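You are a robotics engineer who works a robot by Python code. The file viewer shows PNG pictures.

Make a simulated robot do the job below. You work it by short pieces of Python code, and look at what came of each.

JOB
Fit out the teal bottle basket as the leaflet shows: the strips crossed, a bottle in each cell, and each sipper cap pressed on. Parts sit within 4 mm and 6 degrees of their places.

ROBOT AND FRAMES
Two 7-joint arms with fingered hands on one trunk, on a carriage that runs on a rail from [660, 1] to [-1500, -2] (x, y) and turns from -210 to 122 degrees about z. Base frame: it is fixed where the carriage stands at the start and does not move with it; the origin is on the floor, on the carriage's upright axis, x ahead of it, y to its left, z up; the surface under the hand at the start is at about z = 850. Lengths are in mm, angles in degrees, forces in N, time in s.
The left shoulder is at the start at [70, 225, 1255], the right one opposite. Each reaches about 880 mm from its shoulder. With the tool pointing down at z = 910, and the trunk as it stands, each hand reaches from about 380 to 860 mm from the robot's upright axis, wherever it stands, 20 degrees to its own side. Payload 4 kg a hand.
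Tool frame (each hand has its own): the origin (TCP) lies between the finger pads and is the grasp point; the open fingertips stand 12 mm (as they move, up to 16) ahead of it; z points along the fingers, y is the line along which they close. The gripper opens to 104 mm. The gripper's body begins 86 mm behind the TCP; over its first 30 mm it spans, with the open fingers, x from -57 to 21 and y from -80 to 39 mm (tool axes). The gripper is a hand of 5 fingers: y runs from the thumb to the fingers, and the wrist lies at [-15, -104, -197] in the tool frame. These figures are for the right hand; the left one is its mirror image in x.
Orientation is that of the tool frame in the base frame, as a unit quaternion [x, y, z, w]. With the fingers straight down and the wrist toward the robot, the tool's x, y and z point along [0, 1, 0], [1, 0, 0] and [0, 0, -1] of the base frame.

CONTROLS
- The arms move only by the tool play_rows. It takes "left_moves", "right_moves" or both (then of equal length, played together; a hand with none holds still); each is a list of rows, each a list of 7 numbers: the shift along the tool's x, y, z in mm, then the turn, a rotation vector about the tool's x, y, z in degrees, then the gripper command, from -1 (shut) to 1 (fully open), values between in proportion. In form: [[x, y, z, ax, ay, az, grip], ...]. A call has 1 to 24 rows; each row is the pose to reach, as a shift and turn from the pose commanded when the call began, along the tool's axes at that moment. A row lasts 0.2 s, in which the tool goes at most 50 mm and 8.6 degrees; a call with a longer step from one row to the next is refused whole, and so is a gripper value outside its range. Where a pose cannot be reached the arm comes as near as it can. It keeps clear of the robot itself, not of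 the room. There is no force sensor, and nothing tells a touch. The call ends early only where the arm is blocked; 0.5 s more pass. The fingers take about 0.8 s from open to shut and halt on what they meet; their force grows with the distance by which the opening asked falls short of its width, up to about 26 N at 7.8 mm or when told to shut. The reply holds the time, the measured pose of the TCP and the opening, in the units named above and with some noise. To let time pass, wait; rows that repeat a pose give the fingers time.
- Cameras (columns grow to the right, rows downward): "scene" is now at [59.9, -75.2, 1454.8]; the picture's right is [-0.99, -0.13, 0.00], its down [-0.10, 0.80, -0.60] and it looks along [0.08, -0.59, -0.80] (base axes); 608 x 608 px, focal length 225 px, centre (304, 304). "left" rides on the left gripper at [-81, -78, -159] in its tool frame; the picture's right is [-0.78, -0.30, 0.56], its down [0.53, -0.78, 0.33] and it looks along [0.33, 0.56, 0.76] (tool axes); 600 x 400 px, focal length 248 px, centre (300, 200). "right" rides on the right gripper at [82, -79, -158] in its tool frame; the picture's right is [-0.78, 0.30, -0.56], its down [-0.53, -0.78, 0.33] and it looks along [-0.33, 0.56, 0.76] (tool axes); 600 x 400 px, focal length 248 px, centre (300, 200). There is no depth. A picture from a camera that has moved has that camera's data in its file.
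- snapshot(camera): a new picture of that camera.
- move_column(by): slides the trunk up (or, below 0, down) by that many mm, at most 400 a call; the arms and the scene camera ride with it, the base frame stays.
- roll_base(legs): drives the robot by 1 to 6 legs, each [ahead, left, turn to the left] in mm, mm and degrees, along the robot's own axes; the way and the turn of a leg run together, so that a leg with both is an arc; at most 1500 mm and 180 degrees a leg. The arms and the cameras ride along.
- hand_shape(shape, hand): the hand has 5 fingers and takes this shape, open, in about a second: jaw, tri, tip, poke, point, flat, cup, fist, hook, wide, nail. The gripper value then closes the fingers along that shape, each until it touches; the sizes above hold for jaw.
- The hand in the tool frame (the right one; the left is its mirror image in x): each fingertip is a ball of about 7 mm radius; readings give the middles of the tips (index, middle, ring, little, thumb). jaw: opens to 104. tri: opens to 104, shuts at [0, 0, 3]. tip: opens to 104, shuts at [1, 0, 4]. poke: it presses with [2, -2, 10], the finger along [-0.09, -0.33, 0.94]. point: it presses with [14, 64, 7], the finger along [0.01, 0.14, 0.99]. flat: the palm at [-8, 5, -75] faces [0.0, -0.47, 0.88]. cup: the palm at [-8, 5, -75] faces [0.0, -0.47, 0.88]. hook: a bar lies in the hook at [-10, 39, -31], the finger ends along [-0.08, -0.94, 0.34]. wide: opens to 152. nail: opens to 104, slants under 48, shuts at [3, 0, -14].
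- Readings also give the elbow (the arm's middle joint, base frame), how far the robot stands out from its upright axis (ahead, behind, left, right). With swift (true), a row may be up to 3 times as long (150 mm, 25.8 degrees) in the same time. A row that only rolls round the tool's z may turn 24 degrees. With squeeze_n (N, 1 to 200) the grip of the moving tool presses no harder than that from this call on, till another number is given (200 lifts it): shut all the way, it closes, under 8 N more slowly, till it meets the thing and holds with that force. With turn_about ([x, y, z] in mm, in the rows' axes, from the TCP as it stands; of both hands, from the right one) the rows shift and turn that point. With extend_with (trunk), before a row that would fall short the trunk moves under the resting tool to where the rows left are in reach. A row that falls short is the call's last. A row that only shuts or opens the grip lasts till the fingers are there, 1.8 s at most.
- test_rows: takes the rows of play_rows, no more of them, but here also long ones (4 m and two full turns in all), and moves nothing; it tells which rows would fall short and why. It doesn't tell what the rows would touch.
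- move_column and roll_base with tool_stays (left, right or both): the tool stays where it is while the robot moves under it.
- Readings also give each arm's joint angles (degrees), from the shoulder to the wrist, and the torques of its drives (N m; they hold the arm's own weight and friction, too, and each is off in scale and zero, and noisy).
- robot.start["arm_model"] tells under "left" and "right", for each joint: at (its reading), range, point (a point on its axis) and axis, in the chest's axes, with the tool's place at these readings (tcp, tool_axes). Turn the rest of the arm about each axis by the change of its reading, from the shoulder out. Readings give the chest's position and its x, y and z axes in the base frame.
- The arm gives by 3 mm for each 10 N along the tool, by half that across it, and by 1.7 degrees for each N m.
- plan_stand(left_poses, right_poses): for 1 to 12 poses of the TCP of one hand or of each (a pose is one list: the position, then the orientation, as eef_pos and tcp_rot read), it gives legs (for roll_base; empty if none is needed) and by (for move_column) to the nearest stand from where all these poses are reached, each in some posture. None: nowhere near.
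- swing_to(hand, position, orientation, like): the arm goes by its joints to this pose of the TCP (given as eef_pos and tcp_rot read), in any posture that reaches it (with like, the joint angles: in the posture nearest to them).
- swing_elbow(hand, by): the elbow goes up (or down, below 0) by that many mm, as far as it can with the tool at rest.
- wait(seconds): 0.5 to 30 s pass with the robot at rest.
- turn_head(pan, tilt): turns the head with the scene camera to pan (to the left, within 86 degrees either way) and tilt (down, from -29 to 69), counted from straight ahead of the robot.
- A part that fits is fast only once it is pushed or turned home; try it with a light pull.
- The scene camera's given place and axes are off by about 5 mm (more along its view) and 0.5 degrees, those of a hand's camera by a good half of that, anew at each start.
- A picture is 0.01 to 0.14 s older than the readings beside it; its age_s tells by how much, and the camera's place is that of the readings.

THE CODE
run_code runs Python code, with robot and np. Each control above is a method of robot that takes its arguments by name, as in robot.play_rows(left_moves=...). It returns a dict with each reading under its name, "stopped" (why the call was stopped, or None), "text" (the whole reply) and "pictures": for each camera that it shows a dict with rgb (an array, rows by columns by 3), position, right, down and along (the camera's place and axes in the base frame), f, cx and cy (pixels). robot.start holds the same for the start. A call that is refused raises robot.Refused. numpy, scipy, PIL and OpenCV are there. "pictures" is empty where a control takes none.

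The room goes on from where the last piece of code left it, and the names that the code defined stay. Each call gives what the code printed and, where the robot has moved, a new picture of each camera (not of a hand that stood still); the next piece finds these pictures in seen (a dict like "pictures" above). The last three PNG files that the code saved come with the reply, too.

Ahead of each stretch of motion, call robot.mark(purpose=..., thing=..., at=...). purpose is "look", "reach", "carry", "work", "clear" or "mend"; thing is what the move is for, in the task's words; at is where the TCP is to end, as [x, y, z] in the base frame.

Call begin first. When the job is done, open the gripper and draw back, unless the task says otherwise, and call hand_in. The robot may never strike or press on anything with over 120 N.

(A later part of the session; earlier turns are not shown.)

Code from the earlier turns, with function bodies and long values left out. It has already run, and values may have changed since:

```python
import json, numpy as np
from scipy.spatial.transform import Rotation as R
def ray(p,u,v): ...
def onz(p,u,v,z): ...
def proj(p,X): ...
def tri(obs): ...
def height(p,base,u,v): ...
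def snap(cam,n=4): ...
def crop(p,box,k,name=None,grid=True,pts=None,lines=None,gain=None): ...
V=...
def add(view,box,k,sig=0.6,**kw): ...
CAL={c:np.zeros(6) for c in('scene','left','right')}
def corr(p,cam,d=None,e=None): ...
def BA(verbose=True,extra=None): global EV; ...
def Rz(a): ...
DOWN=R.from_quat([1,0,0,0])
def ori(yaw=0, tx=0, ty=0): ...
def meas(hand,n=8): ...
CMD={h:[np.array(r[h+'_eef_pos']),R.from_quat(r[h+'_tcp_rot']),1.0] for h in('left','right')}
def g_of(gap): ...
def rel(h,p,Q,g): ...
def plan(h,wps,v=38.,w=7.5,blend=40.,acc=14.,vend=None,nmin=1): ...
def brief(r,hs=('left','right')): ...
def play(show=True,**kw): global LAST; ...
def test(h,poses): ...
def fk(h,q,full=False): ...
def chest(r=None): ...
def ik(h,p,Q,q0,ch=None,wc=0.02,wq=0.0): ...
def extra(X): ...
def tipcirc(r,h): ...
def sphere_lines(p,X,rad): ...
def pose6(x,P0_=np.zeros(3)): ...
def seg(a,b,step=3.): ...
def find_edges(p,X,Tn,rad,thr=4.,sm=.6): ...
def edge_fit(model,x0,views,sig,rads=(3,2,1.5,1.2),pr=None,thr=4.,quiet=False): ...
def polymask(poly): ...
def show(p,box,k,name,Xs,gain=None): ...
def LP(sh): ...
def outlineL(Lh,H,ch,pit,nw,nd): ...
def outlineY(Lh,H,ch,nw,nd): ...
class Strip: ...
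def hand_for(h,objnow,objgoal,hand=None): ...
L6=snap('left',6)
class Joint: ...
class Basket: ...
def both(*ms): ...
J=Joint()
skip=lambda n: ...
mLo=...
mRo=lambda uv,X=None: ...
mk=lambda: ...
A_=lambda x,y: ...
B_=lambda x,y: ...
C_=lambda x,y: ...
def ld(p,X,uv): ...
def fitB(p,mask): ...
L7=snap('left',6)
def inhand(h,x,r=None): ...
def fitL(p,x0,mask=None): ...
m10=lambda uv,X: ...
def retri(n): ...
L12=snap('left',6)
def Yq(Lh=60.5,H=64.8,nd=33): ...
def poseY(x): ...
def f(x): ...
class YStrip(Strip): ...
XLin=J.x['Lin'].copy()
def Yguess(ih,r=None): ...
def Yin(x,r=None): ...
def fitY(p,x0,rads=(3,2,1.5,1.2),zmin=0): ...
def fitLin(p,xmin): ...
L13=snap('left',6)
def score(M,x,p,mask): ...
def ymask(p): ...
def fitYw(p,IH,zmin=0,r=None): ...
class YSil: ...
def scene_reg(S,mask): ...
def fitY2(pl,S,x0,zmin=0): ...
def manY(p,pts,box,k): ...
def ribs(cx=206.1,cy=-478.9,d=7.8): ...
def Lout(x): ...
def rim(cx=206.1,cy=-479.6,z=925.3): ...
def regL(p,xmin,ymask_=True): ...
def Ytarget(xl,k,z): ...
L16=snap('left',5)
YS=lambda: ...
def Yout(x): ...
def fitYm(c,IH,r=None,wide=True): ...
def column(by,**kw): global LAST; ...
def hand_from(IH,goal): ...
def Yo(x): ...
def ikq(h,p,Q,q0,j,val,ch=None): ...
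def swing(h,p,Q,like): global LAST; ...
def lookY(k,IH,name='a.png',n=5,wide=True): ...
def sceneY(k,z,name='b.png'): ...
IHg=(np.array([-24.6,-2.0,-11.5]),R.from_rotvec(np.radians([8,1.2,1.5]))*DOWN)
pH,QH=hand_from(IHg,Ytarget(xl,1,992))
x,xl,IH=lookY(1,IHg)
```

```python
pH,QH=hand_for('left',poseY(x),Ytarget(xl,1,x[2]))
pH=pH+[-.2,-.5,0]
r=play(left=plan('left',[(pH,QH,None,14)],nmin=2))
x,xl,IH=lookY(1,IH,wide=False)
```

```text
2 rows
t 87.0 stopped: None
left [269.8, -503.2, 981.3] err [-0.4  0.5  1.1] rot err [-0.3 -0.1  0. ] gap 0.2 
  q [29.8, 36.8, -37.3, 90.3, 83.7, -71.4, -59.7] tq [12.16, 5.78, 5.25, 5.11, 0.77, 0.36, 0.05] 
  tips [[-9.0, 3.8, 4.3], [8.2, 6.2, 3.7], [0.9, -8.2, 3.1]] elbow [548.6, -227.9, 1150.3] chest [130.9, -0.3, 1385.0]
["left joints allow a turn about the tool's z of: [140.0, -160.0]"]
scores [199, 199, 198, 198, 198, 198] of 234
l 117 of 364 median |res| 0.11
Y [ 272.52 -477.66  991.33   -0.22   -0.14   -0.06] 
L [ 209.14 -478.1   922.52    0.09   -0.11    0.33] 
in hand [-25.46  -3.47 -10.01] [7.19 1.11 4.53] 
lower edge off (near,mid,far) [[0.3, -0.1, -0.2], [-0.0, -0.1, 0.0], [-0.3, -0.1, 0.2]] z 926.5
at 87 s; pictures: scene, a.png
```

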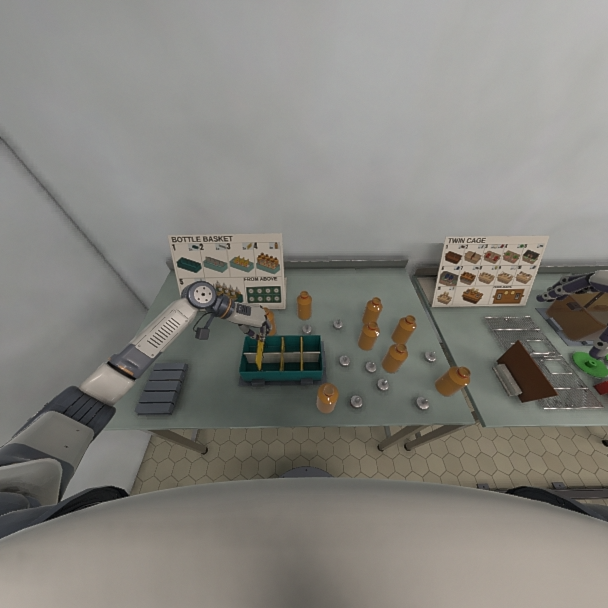

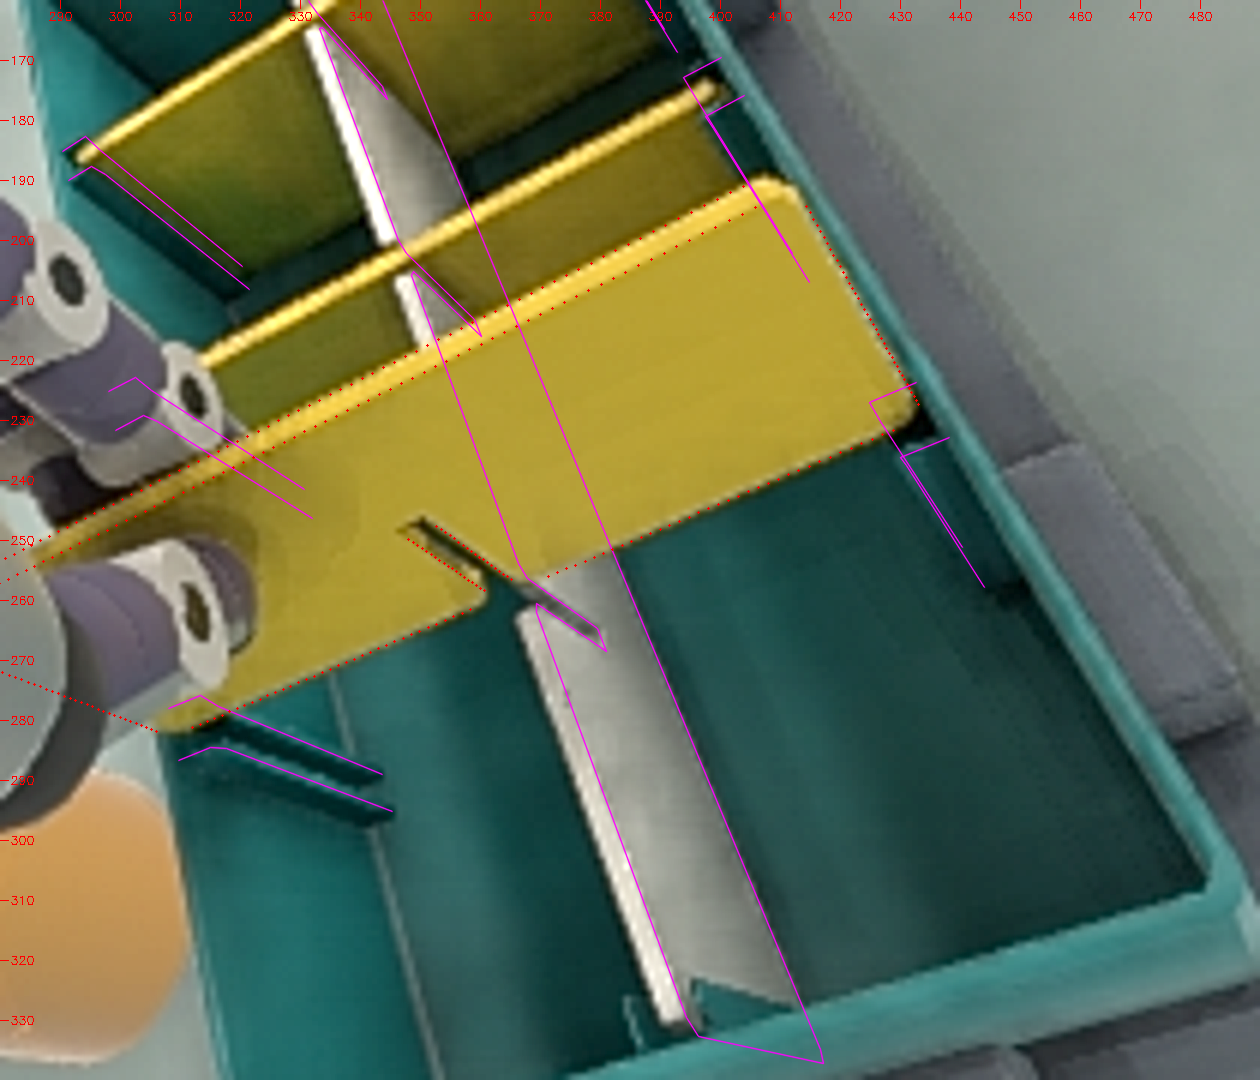

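```python
r=play(left=plan('left',[(CMD['left'][0]+[0,0,-10],None,None,6)]))
x,xl,IH=lookY(1,IH,wide=True)
```

```text
2 rows
t 87.9 stopped: None
left [270.3, -503.8, 971.8] err [ 0.1 -0.1  1.6] rot err [-0.2 -0.1  0. ] gap 0.2 
  q [29.3, 36.3, -37.5, 89.1, 83.5, -70.8, -60.9] tq [12.14, 4.66, 5.41, 4.88, 0.85, 0.3, -0.06] 
  tips [[-9.0, 4.0, 4.7], [8.5, 6.3, 4.4], [0.9, -8.2, 3.1]] elbow [544.6, -230.2, 1145.6] chest [130.9, -0.5, 1385.0]
["left joints allow a turn about the tool's z of: [140.0, -160.0]"]
scores [196, 196, 195, 194, 178, 155] of 237
l 131 of 378 median |res| 0.11
Y [ 273.47 -479.4   981.79    0.05    0.72   -0.45] 
L [ 209.04 -479.99  922.55    0.1    -0.11    0.13] 
in hand [-24.31  -3.84  -9.97] [6.34 0.95 4.91] 
lower edge off (near,mid,far) [[0.6, 0.6, 0.1], [0.0, 0.6, 0.0], [-0.5, 0.6, -0.0]] z 916.9
at 88 s; pictures: scene, left, a.png
```

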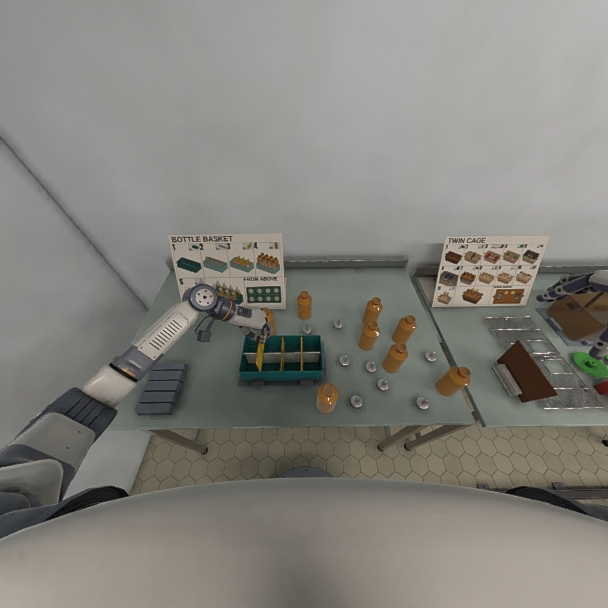

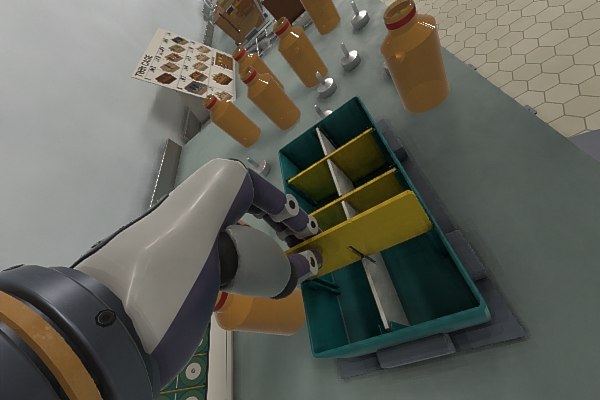

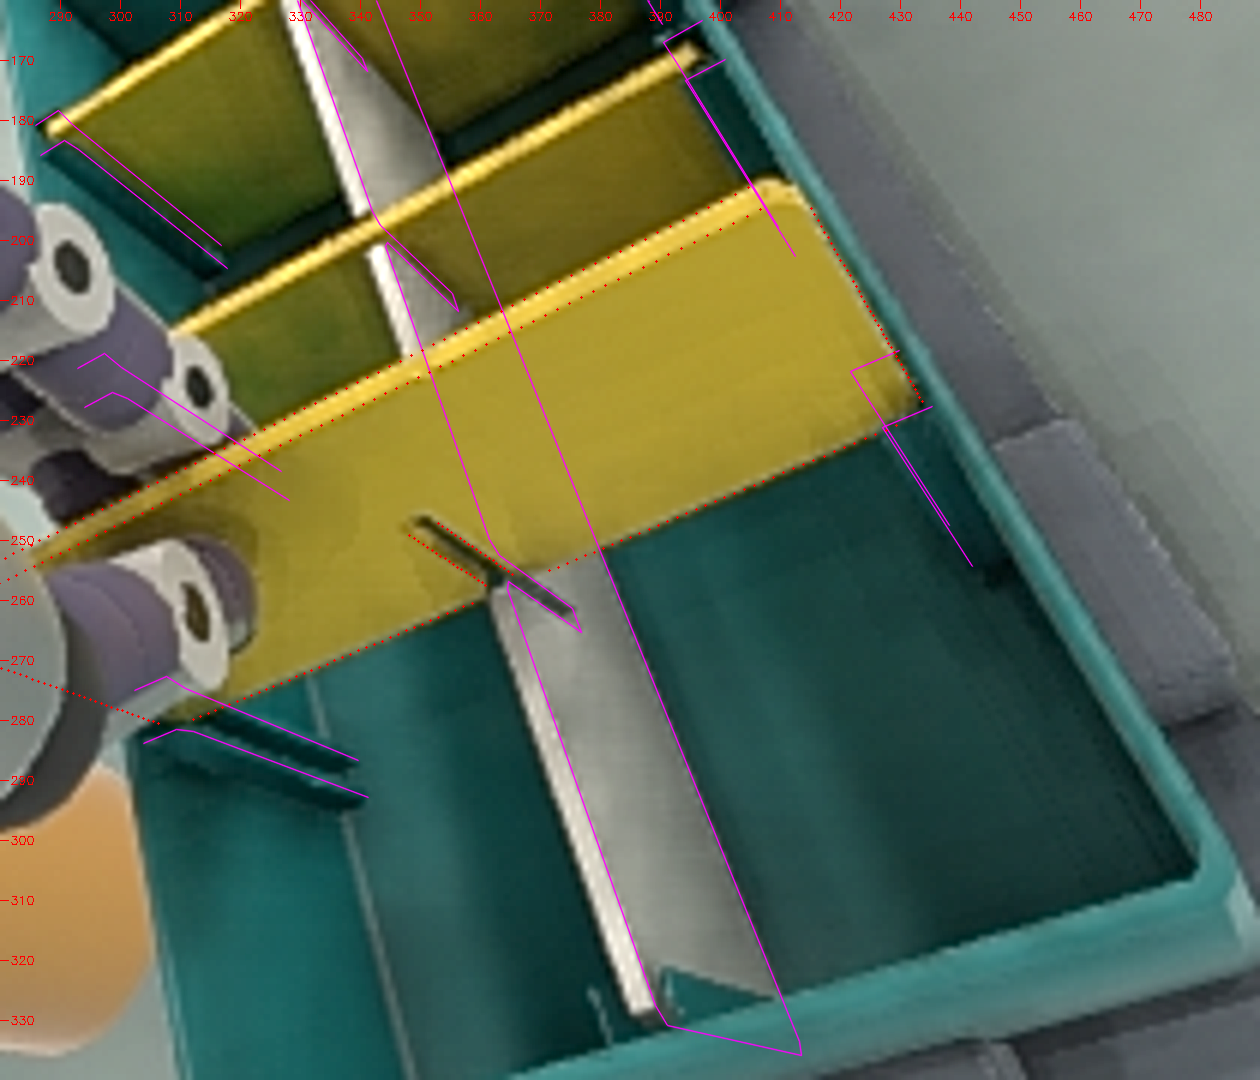

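```python
p0=CMD['left'][0].copy();dz=58.5
r=play(left=plan('left',[(p0+[0,-.3,-dz+8],None,None,12),(p0+[0,-.3,-dz],None,None,5)]))
crop(snap('left'),(260,100,490,310),5,'a.png',gain=1.6);
```

```text
7 rows
t 89.6 stopped: None
left [270.6, -503.3, 911.2] err [ 0.4  0.7 -0.5] rot err [-0.2 -0.1 -0.1] gap 0.2 
  q [27.0, 33.0, -38.7, 80.7, 82.8, -67.1, -68.9] tq [12.07, 4.63, 4.66, 5.33, 0.79, 0.23, -0.01] 
  tips [[-10.6, 4.0, 3.8], [9.3, 5.4, 3.8], [-1.7, -7.5, 3.3]] elbow [530.1, -221.4, 1132.0] chest [130.9, -0.5, 1385.0]
["left joints allow a turn about the tool's z of: [130.0, -150.0]"]
at 90 s; pictures: scene, left, a.png
```

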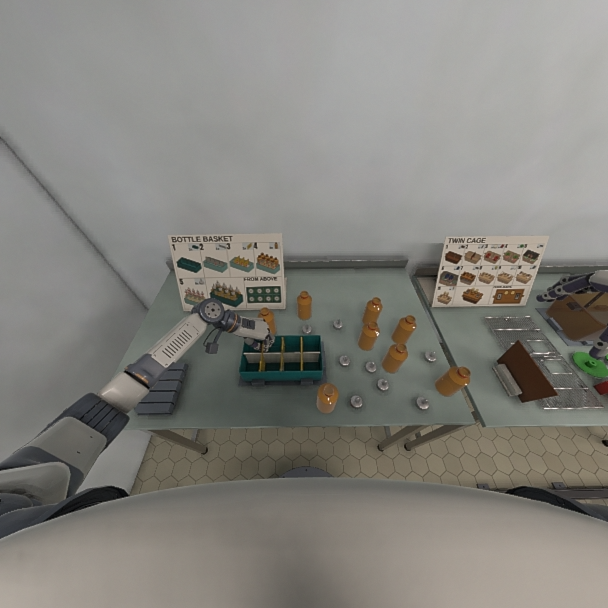

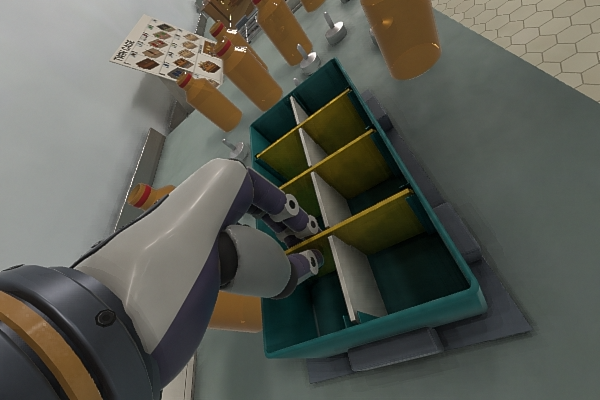

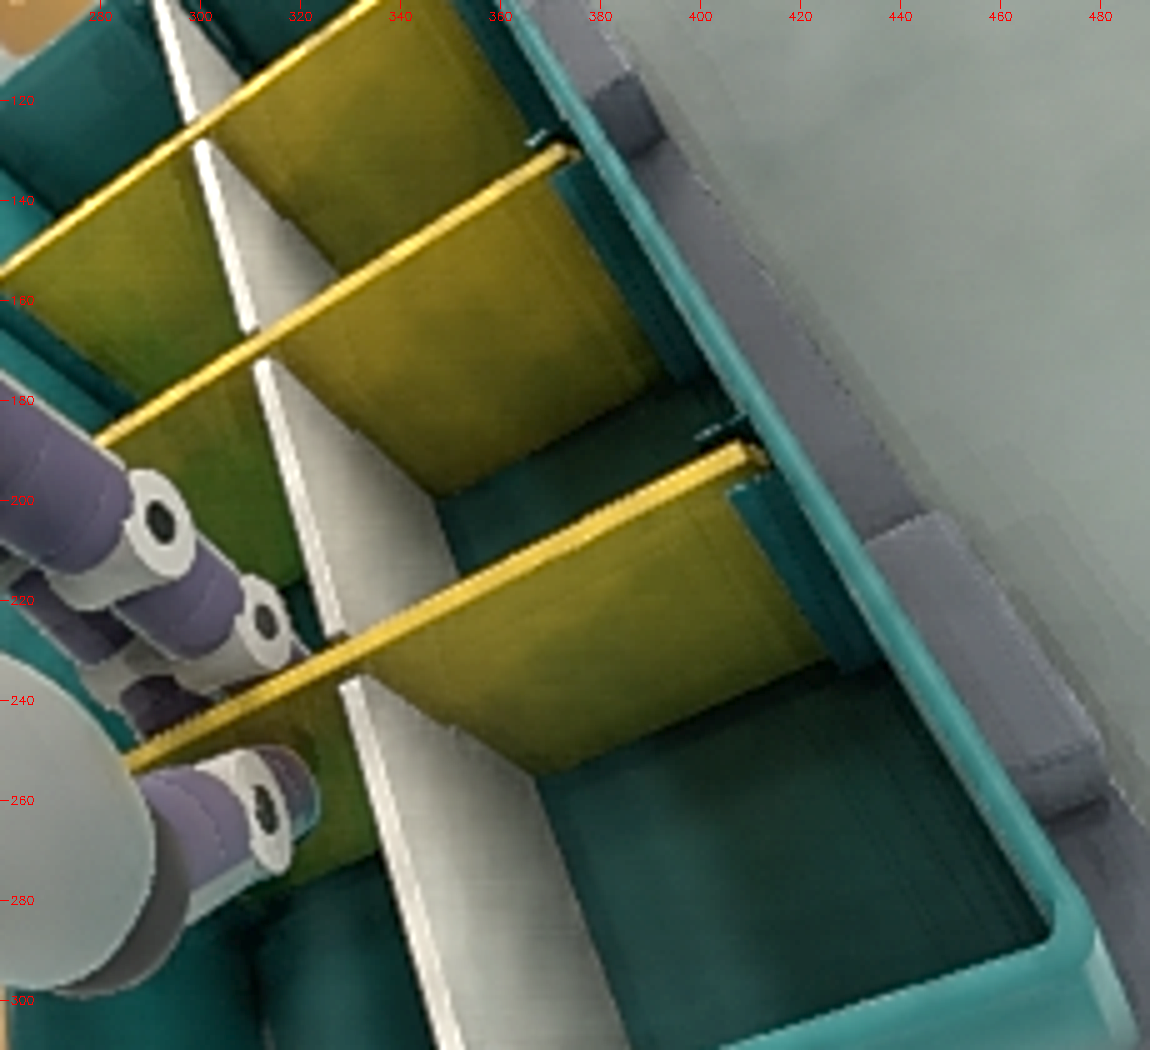

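```python
crop(L13,(430,25,560,190),7,'a.png',gain=1.5);crop(L6,(310,35,520,175),6,'b.png',gain=1.5);crop(L12,(305,25,440,200),7,'c.png',gain=1.5);
```

```text
at 90 s; pictures: a.png, b.png, c.png
```

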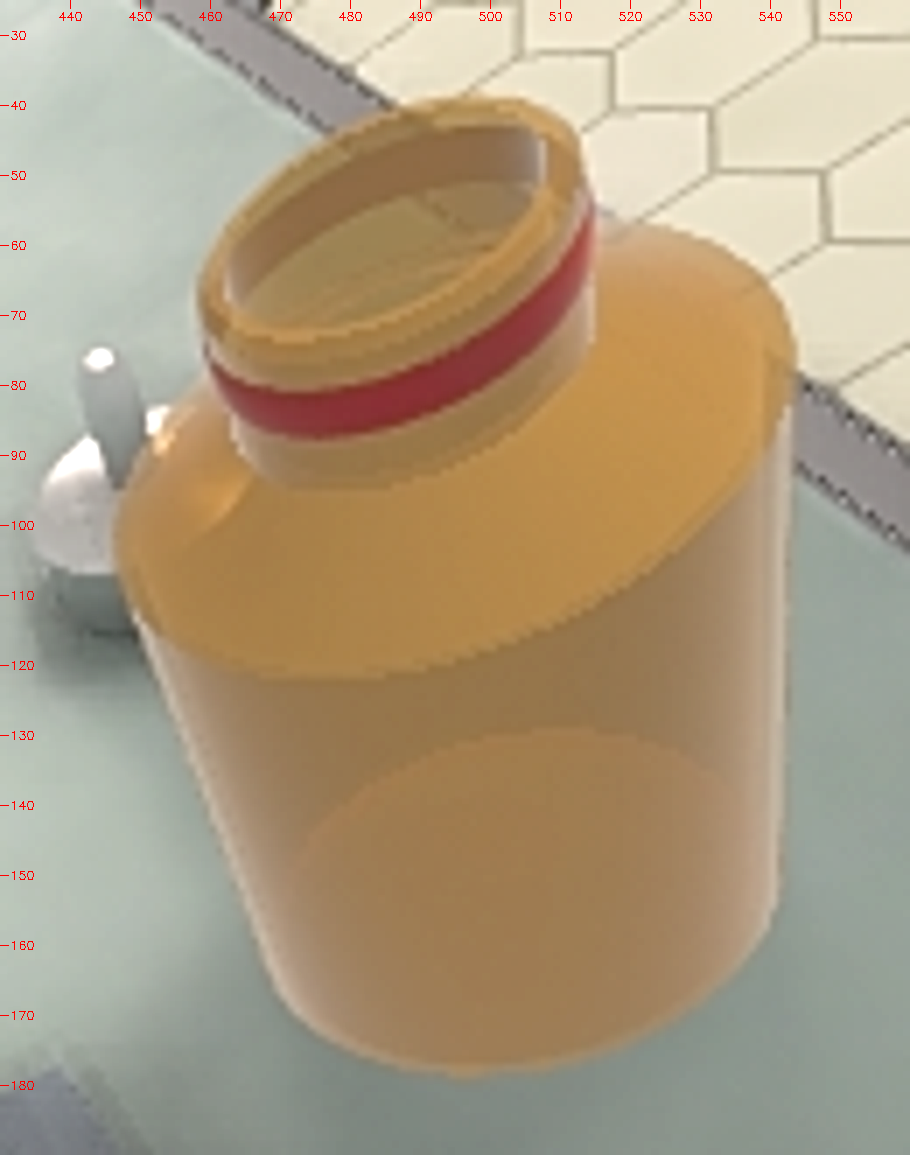

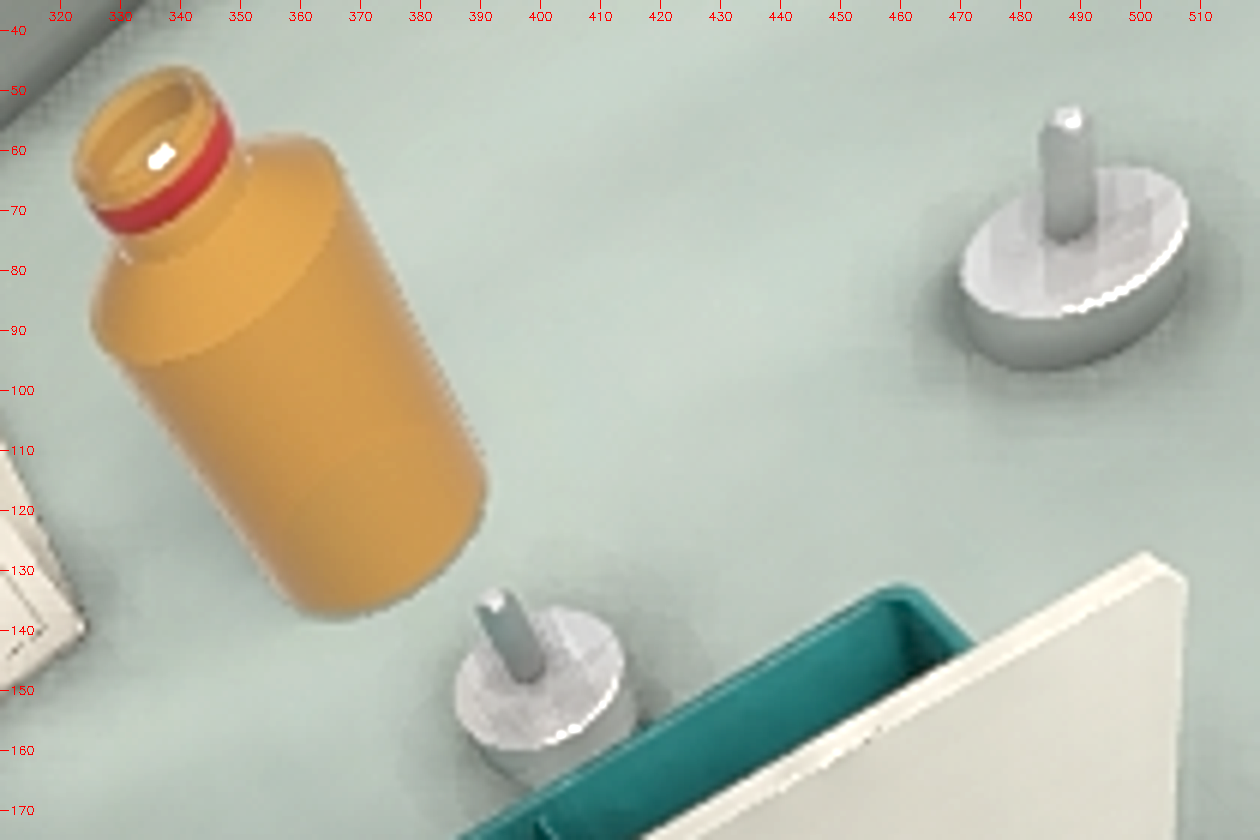

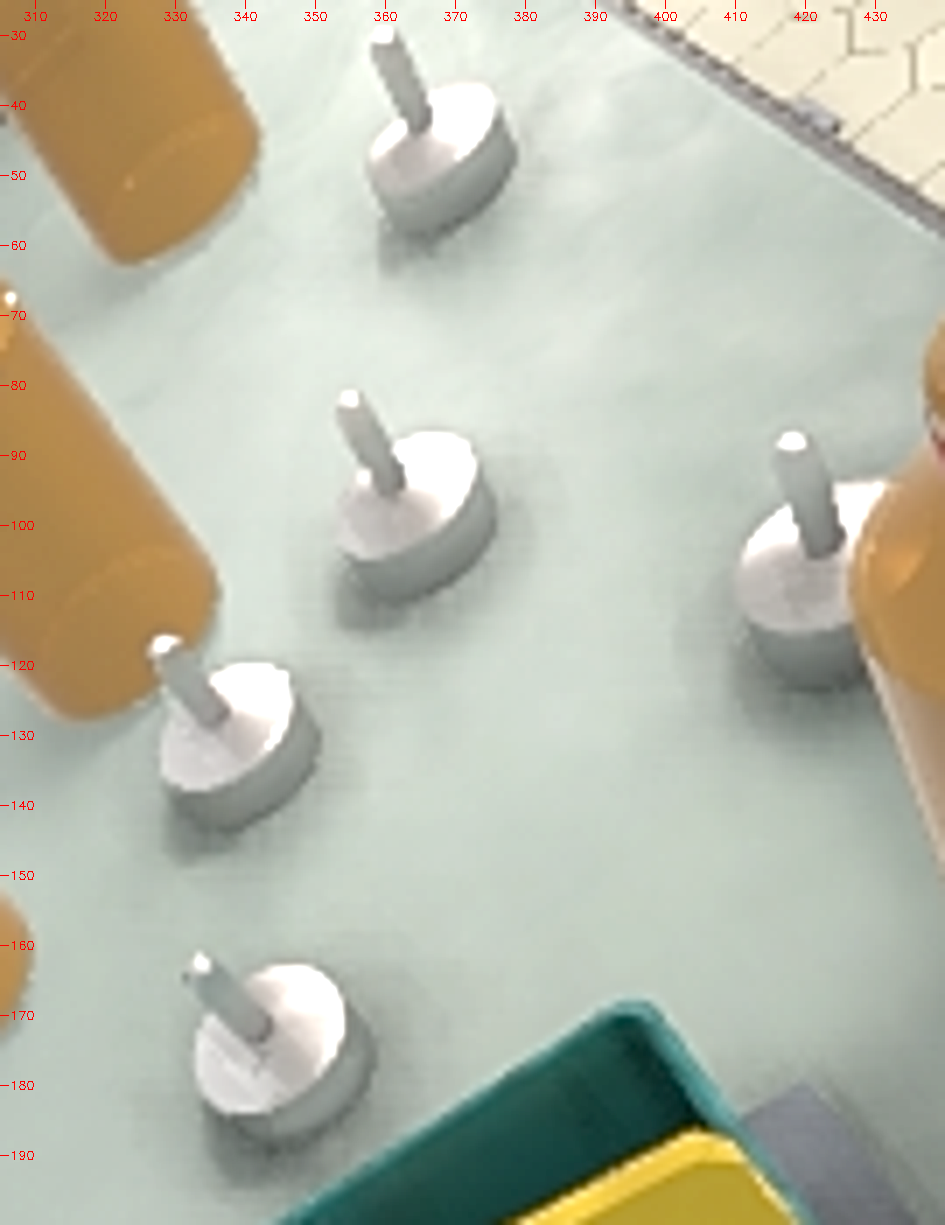

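```python
def rev_frame(x): return np.array(x[:3]),R.from_rotvec(np.radians([x[3],x[4],0]))
class Rev:
    """kind 'b': x=(base xyz,tx,ty,Rb,Hs,Rn,Hn,Ht,r1,r2); kind 'c': x=(base xyz,tx,ty,Rc,Hc,rs,Hsp)"""
    def __init__(s,kind,step=2.5): s.k=kind;s.n={};s.step=step
    def __call__(s,x,nme,p):
        t,Q=rev_frame(x);c=Q.inv().apply(p['position']-t);a0=np.arctan2(c[1],c[0]);D=np.hypot(c[0],c[1])
        if nme not in s.n: s.n[nme]=(p['f']/np.linalg.norm(c),D)
        sc,D0=s.n[nme];X=[];T=[]
        def arc(r,r0,z,a,b):
            n=max(2,int(np.radians(b-a)*r0*sc*.8/s.step));u=a0+np.radians(a+(b-a)*(np.arange(n)+.5)/n)
            X.append(np.c_[r*np.cos(u),r*np.sin(u),np.full(n,z)]);T.append(np.c_[-np.sin(u),np.cos(u),np.zeros(n)])
        def side(r,z0,z1,l0):
            if D0<r*1.5: return
            n=max(1,int(l0*sc*min(1,D0*sc/p['f']*1.2)/s.step));z=z0+(z1-z0)*(np.arange(n)+.5)/n
            for sg in(-1,1):
                u=a0+sg*np.arccos(r/D);X.append(np.c_[np.full(n,r*np.cos(u)),np.full(n,r*np.sin(u)),z]);T.append(np.tile([0,0,1.],(n,1)))
        if s.k=='b':
            Rb,Hs,Rn,Hn,Ht,r1,r2=x[5:12]
            side(Rb,4,Hs-3,90);arc(Rb,27,0,-70,70);arc(Rb,27,Hs,-110,110);arc(Rn,14,Ht,80,280)
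            if sc>.55: arc(Rn+.3,14,r1,-60,60);arc(Rn+.3,14,r2,-60,60)
        else:
            Rc,Hc,rs,Hsp=x[5:9]
            arc(Rc,18,Hc,-150,150);arc(Rc,18,0,-70,70)
            if sc>.5: side(Rc,2,Hc-2,12);side(rs,Hc+3,Hsp-4,24)
        return t+Q.apply(np.vstack(X)),Q.apply(np.vstack(T))
shB=np.array([27,97,14.5,110,128,118,122.]);shC=np.array([18.5,17,4,48.])
OBJ={n:np.r_[J.x[n][:2],850.5,0,0] for n in ['b%d'%i for i in range(1,8)]+['c'+i for i in 'ABCDEGH']}
OBJ['b8']=np.r_[onz(J.cam('S1'),215+947/8,255+910/8,978.5)[:2],850.5,0,0];OBJ['cF']=np.r_[onz(J.cam('S1'),325+283/7,260+843/7,898.5)[:2],850.5,0,0]
def occl(o,X,me,basket=True):
    o=np.array(o);ok=np.ones(len(X),bool);d=X-o
    for n,x in OBJ.items():
        if n==me: continue
        cyl=[(shB[0]+1.5,0,shB[1]+4),(shB[2]+2,0,shB[4])] if n[0]=='b' else [(shC[0]+1.5,0,shC[1]),(shC[2]+2,0,shC[3])]
        for rr,z0,z1 in cyl:
            e=o[:2]-x[:2];a=(d[:,:2]**2).sum(1);b=d[:,:2]@e;disc=b*b-a*(e@e-rr*rr);sq=np.sqrt(np.maximum(disc,0))
            t0=np.clip((-b-sq)/a,0,1);t1=np.clip((-b+sq)/a,0,1);za=o[2]+d[:,2]*t0;zb=o[2]+d[:,2]*t1
            ok&=~((disc>0)&(t1>t0)&(np.minimum(za,zb)<x[2]+z1+1.5)&(np.maximum(za,zb)>x[2]+z0))
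    if basket:
        lo=np.array([76,-546,850]);hi=np.array([336,-413,927]);ta=(lo-o)/d;tb=(hi-o)/d
        t0=np.minimum(ta,tb).max(1);t1=np.maximum(ta,tb).min(1);ok&=~((t0<t1)&(t0<1)&(t1>0))
    return ok
V['L13']=('left',L13);V['L7']=('left',L7);V['L16']=('left',L16);L22=snap('left',5);V['L22']=('left',L22);R3=snap('right',6);V['R3']=('right',R3)
mLh=polymask([(0,400),(0,255),(210,148),(255,150),(305,188),(327,212),(332,280),(290,305),(220,315),(165,400)])
mY=polymask([(280,250),(405,175),(445,230),(305,290)]);mLg=polymask([(280,250),(502,122),(514,130),(512,188),(250,310)])
VM={'L6':both(mLh,mLg),'L7':both(mLh,mLg),'L10':mLh,'L12':both(mLh,mY),'L13':both(mLh,mY),'L16':mLh,'L22':mLh,'L1':mLo,'R1':mRo,'R2':mRo,'R3':mRo,'R0':mRo,'S1':None,'S2':None,'S20':lambda uv,X:uv[:,0]>294}
J.var('shB',shB,np.array([2,4,2,.1,4,3,3]));J.var('shC',shC,np.array([2,3,1,3]));J.var('tab',[850.5],2.)
n0=len(J.edges)
for n,x in OBJ.items():
    J.var('o'+n,x[:2],10.);M=Rev(n[0]);sh='shB' if n[0]=='b' else 'shC'
    mdl=(lambda M:lambda x,nme,p:M(np.r_[x[:3],0,0,x[3:]],nme,p))(M)
    for v,mk_ in VM.items():
        p=corr(V[v][1],V[v][0]);c_=x[:3]+[0,0,60 if n[0]=='b' else 15];uv=proj(p,c_);H,W=p['rgb'].shape[:2]
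        if (c_-p['position'])@p['along']<50 or not(0<uv[0]<W and 0<uv[1]<H): continue
        m=(lambda n,p,mk_:lambda uv,X:occl(p['position'],X,n)&(mk_(uv,X) if mk_ else True))(n,p,mk_)
        J.edge(v,mdl,['o'+n,'tab',sh],m,sig=.6,thr=5)
for v in('L13','L7','L16','L22'): J.pr['e'+v]=(np.zeros(6),np.array([1,1,1,.15,.15,.15]))
import time;t0=time.time();J.solve(rads=(4,3,2,1.5),its=2,quiet=True);print(time.time()-t0)
for n in['cscene','cleft','cright','basket','tab','shB','shC']+['o'+n for n in OBJ]: print(n,J.x[n],J.sd[n])
J.show('L13',(200,0,560,200),4,'a.png',1.3);J.show('R2',(0,0,290,290),4,'b.png',1.3);J.show('L6',(230,30,520,220),4,'c.png',1.3)
```

```text
9.188602685928345
cscene [-6.91  5.74  5.64  0.15 -0.31  0.07] [0.66 0.95 0.92 0.06 0.06 0.05]
cleft [-0.4  -1.46  0.26  0.05 -0.41  0.36] [0.67 0.49 0.8  0.04 0.04 0.04]
cright [ 3.25 -2.68  2.99 -0.28 -0.14 -0.13] [0.76 0.62 0.91 0.05 0.06 0.05]
basket [ 206.01 -479.58  924.94    0.01  127.8    63.5     0.14] [0.31 0.29 1.06 0.06 0.13 0.08 0.04]
tab [850.47] [1.07]
shB [ 28.01  93.58  13.81 110.   125.6  113.67 120.48] [0.03 0.12 0.07 0.1  0.16 0.18 0.18]
shC [17.21 14.98  3.88 47.99] [0.03 0.11 0.05 3.  ]
ob1 [ 269.08 -611.21] [0.4  0.41]
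ob2 [ 130.44 -688.23] [0.43 0.43]
ob3 [-126.84 -652.47] [0.47 0.48]
ob4 [ -92.24 -547.67] [0.41 0.4 ]
ob5 [-223.06 -569.55] [0.48 0.49]
ob6 [-160.69 -463.08] [0.4  0.41]
ob7 [-315.34 -384.14] [0.49 0.51]
ocA [ 121.95 -607.51] [0.39 0.4 ]
ocB [   1.5 -628.6] [0.43 0.43]
ocC [  -4.09 -476.24] [0.36 0.34]
ocD [ -90.03 -451.84] [0.38 0.38]
ocE [-116.01 -391.68] [0.38 0.38]
ocG [-304.12 -486.18] [0.53 0.55]
ocH [-222.12 -334.36] [0.43 0.45]
ob8 [  70.08 -339.97] [0.3  0.28]
ocF [ -23.23 -341.31] [0.36 0.33]
at 90 s; pictures: a.png, b.png, c.png
```

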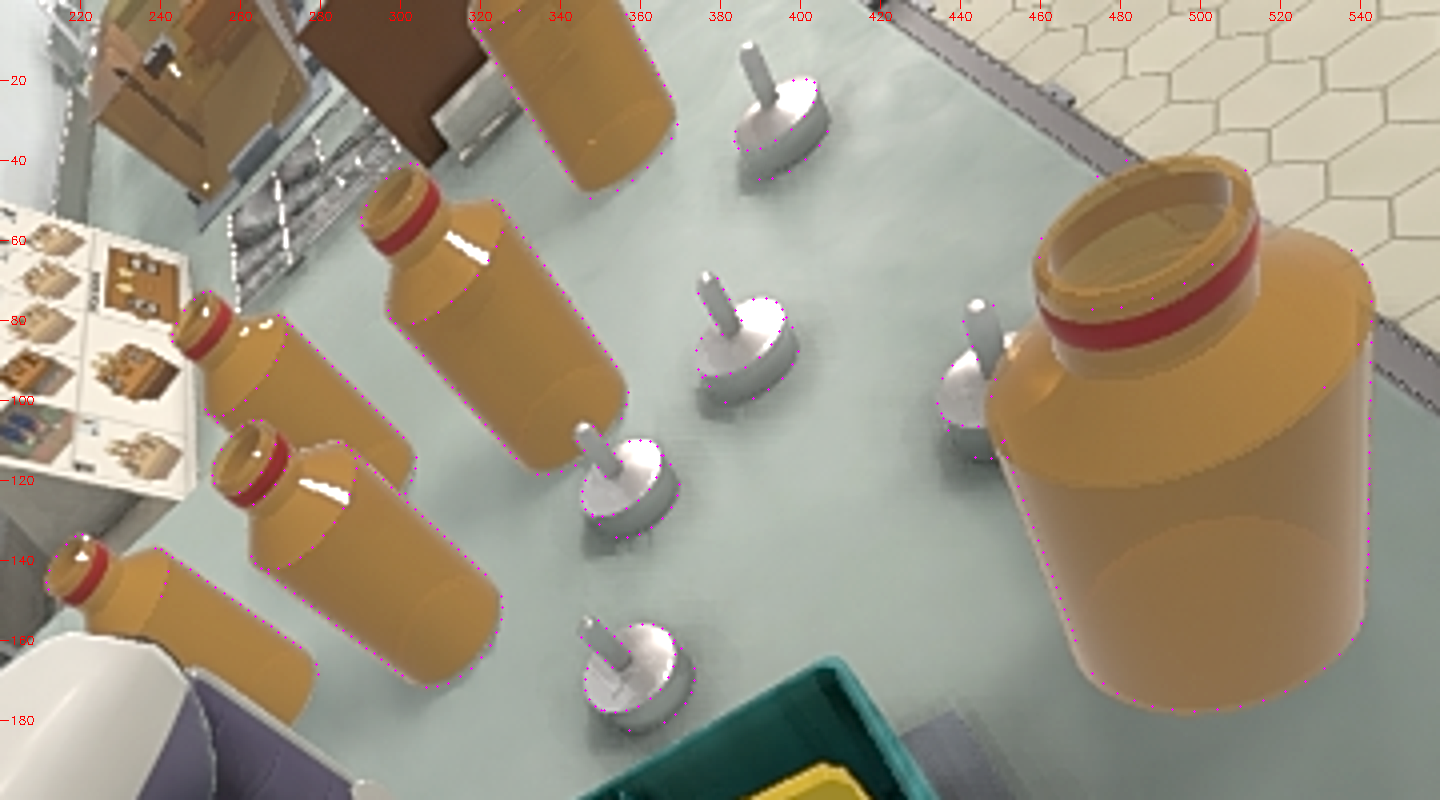

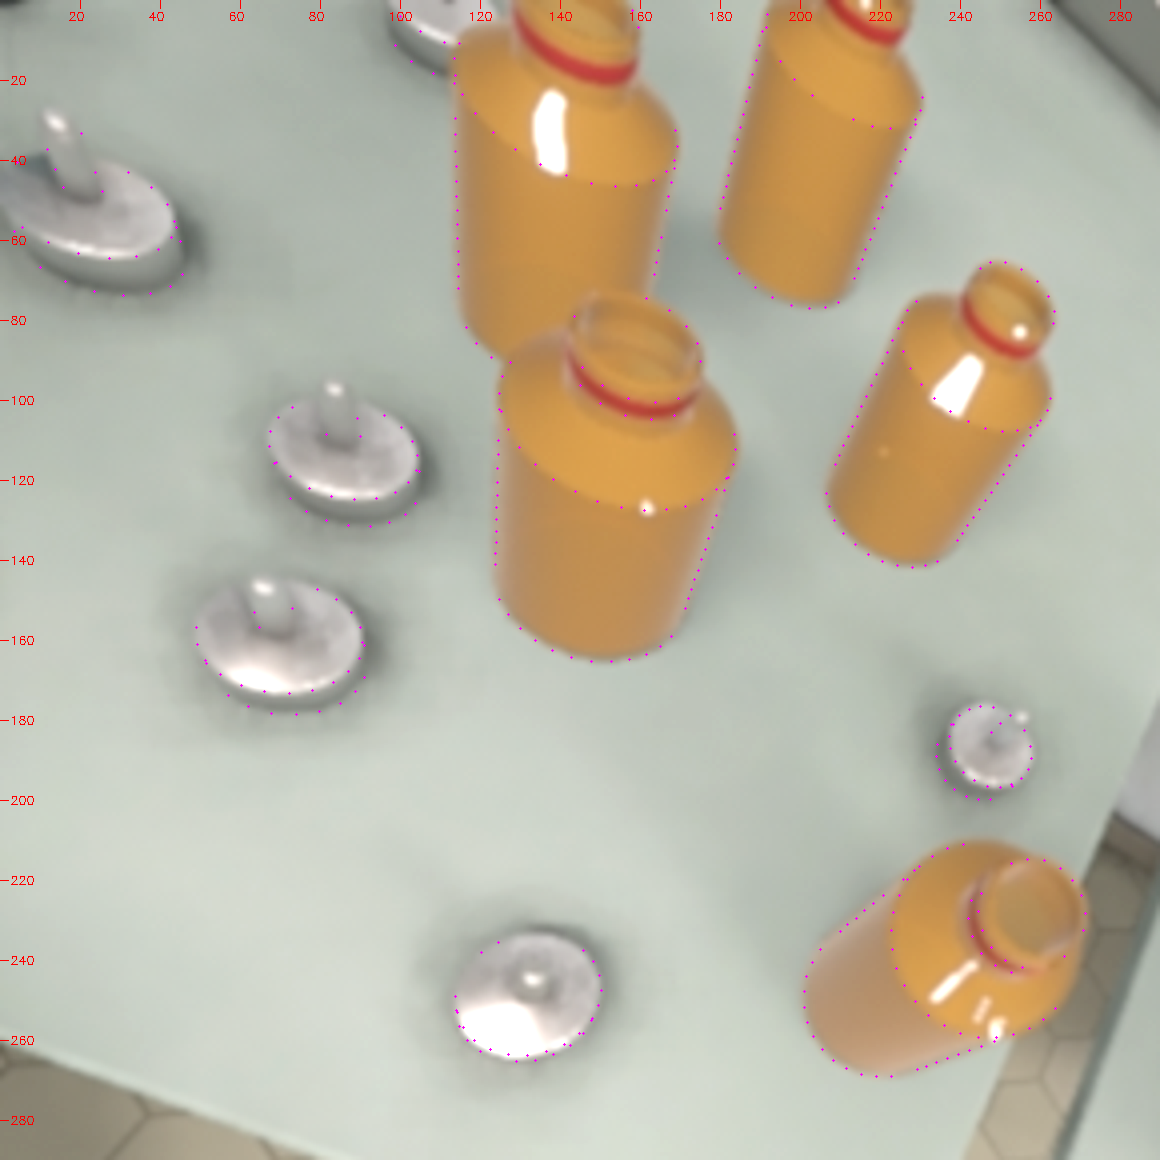

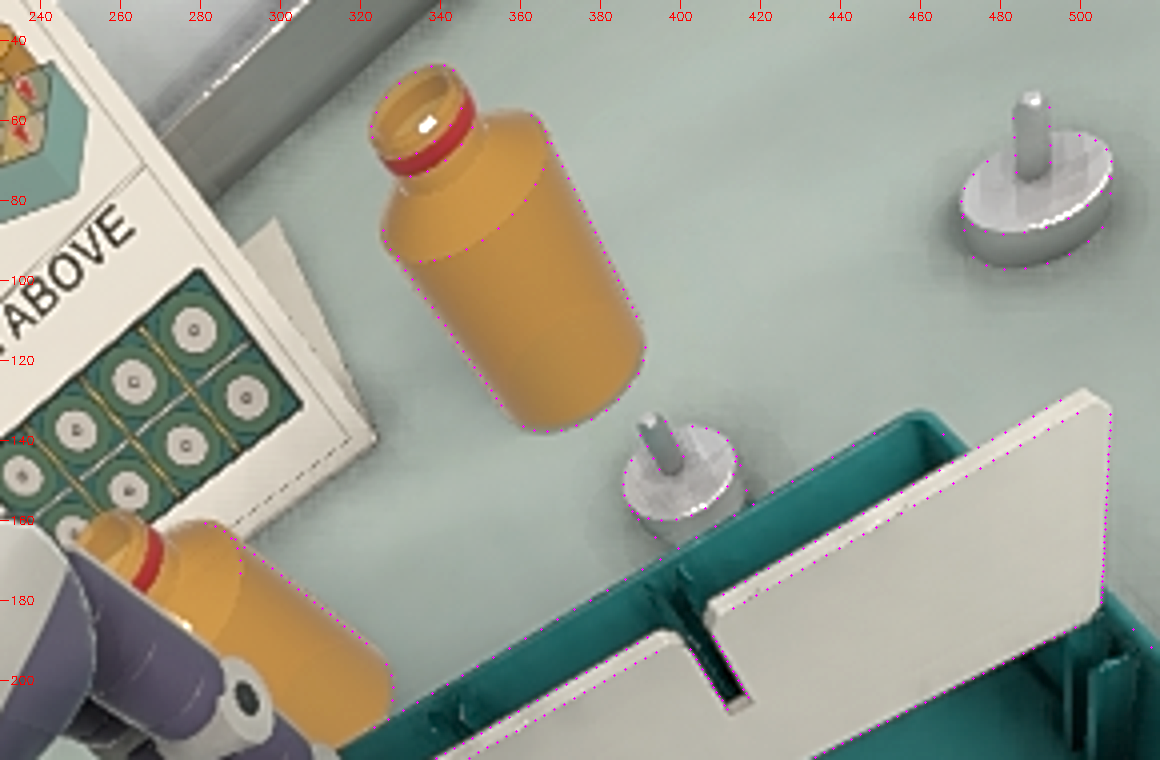

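```python
for c_ in CAL: CAL[c_]=J.x['c'+c_].copy()
shB=J.x['shB'].copy();shB[5]=115.5;shC=J.x['shC'].copy();TAB=float(J.x['tab'][0]);BX=J.x['basket'].copy();XLin=J.x['Lin'].copy();print(XLin)
for n in OBJ: OBJ[n]=np.r_[J.x['o'+n],TAB,0,0]
def oriT(yaw,tilt=-3): return Rz(yaw)*R.from_rotvec(np.radians([tilt,0,0]))*DOWN
def neckTCP(xy,Q,z): return np.r_[xy,z]-Q.apply([0,.5,3.5])
robot.mark(purpose="clear",thing="third yellow strip",at=(CMD['left'][0]+[0,0,90]).tolist())
r=play(left=[(CMD['left'][0],CMD['left'][1],g_of(16))],squeeze_n=15,show=False)
Q=oriT(-60);gp=neckTCP(OBJ['b1'][:2],Q,TAB+118);p0=CMD['left'][0]
robot.mark(purpose="reach",thing="bottle",at=gp.tolist())
ps=plan('left',[([p0[0],p0[1],960],None,None,25),([p0[0],p0[1]-10,1022],None,g_of(26),30),([gp[0],gp[1],1022],Q,g_of(42),30),(gp+[0,0,24],Q,g_of(42),15)],blend=25)
r=play(left=ps)
def Bmodel(x,p,nme='v',M=None): return (M or Rev('b'))(np.r_[x,shB],nme,p)
L=snap('left',5);c=corr(L,'left')
show(c,(230,150,470,380),5,'a.png',[Bmodel(OBJ['b1'],c)[0]],1.3)
```

```text
[ 206.44 -479.29  921.45    0.33   -0.08   -0.26]
12 rows
t 94.0 stopped: None
left [268.8, -610.9, 995.6] err [-0.9 -0.  -0.3] rot err [-0.2  0.2 -0. ] gap 39.8 
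  q [38.6, 29.6, -38.0, 80.0, 66.8, -64.0, -36.6] tq [15.15, 3.36, 5.03, 5.16, 0.57, 0.57, -0.04] 
  tips [[-8.5, 28.3, 4.8], [9.2, 28.7, 4.6], [-0.6, -29.0, 2.6]] elbow [511.8, -274.2, 1159.0] chest [130.9, -0.3, 1385.0]
["left joints allow a turn about the tool's z of: [90.0, -160.0]"]
at 94 s; pictures: scene, left, a.png
```

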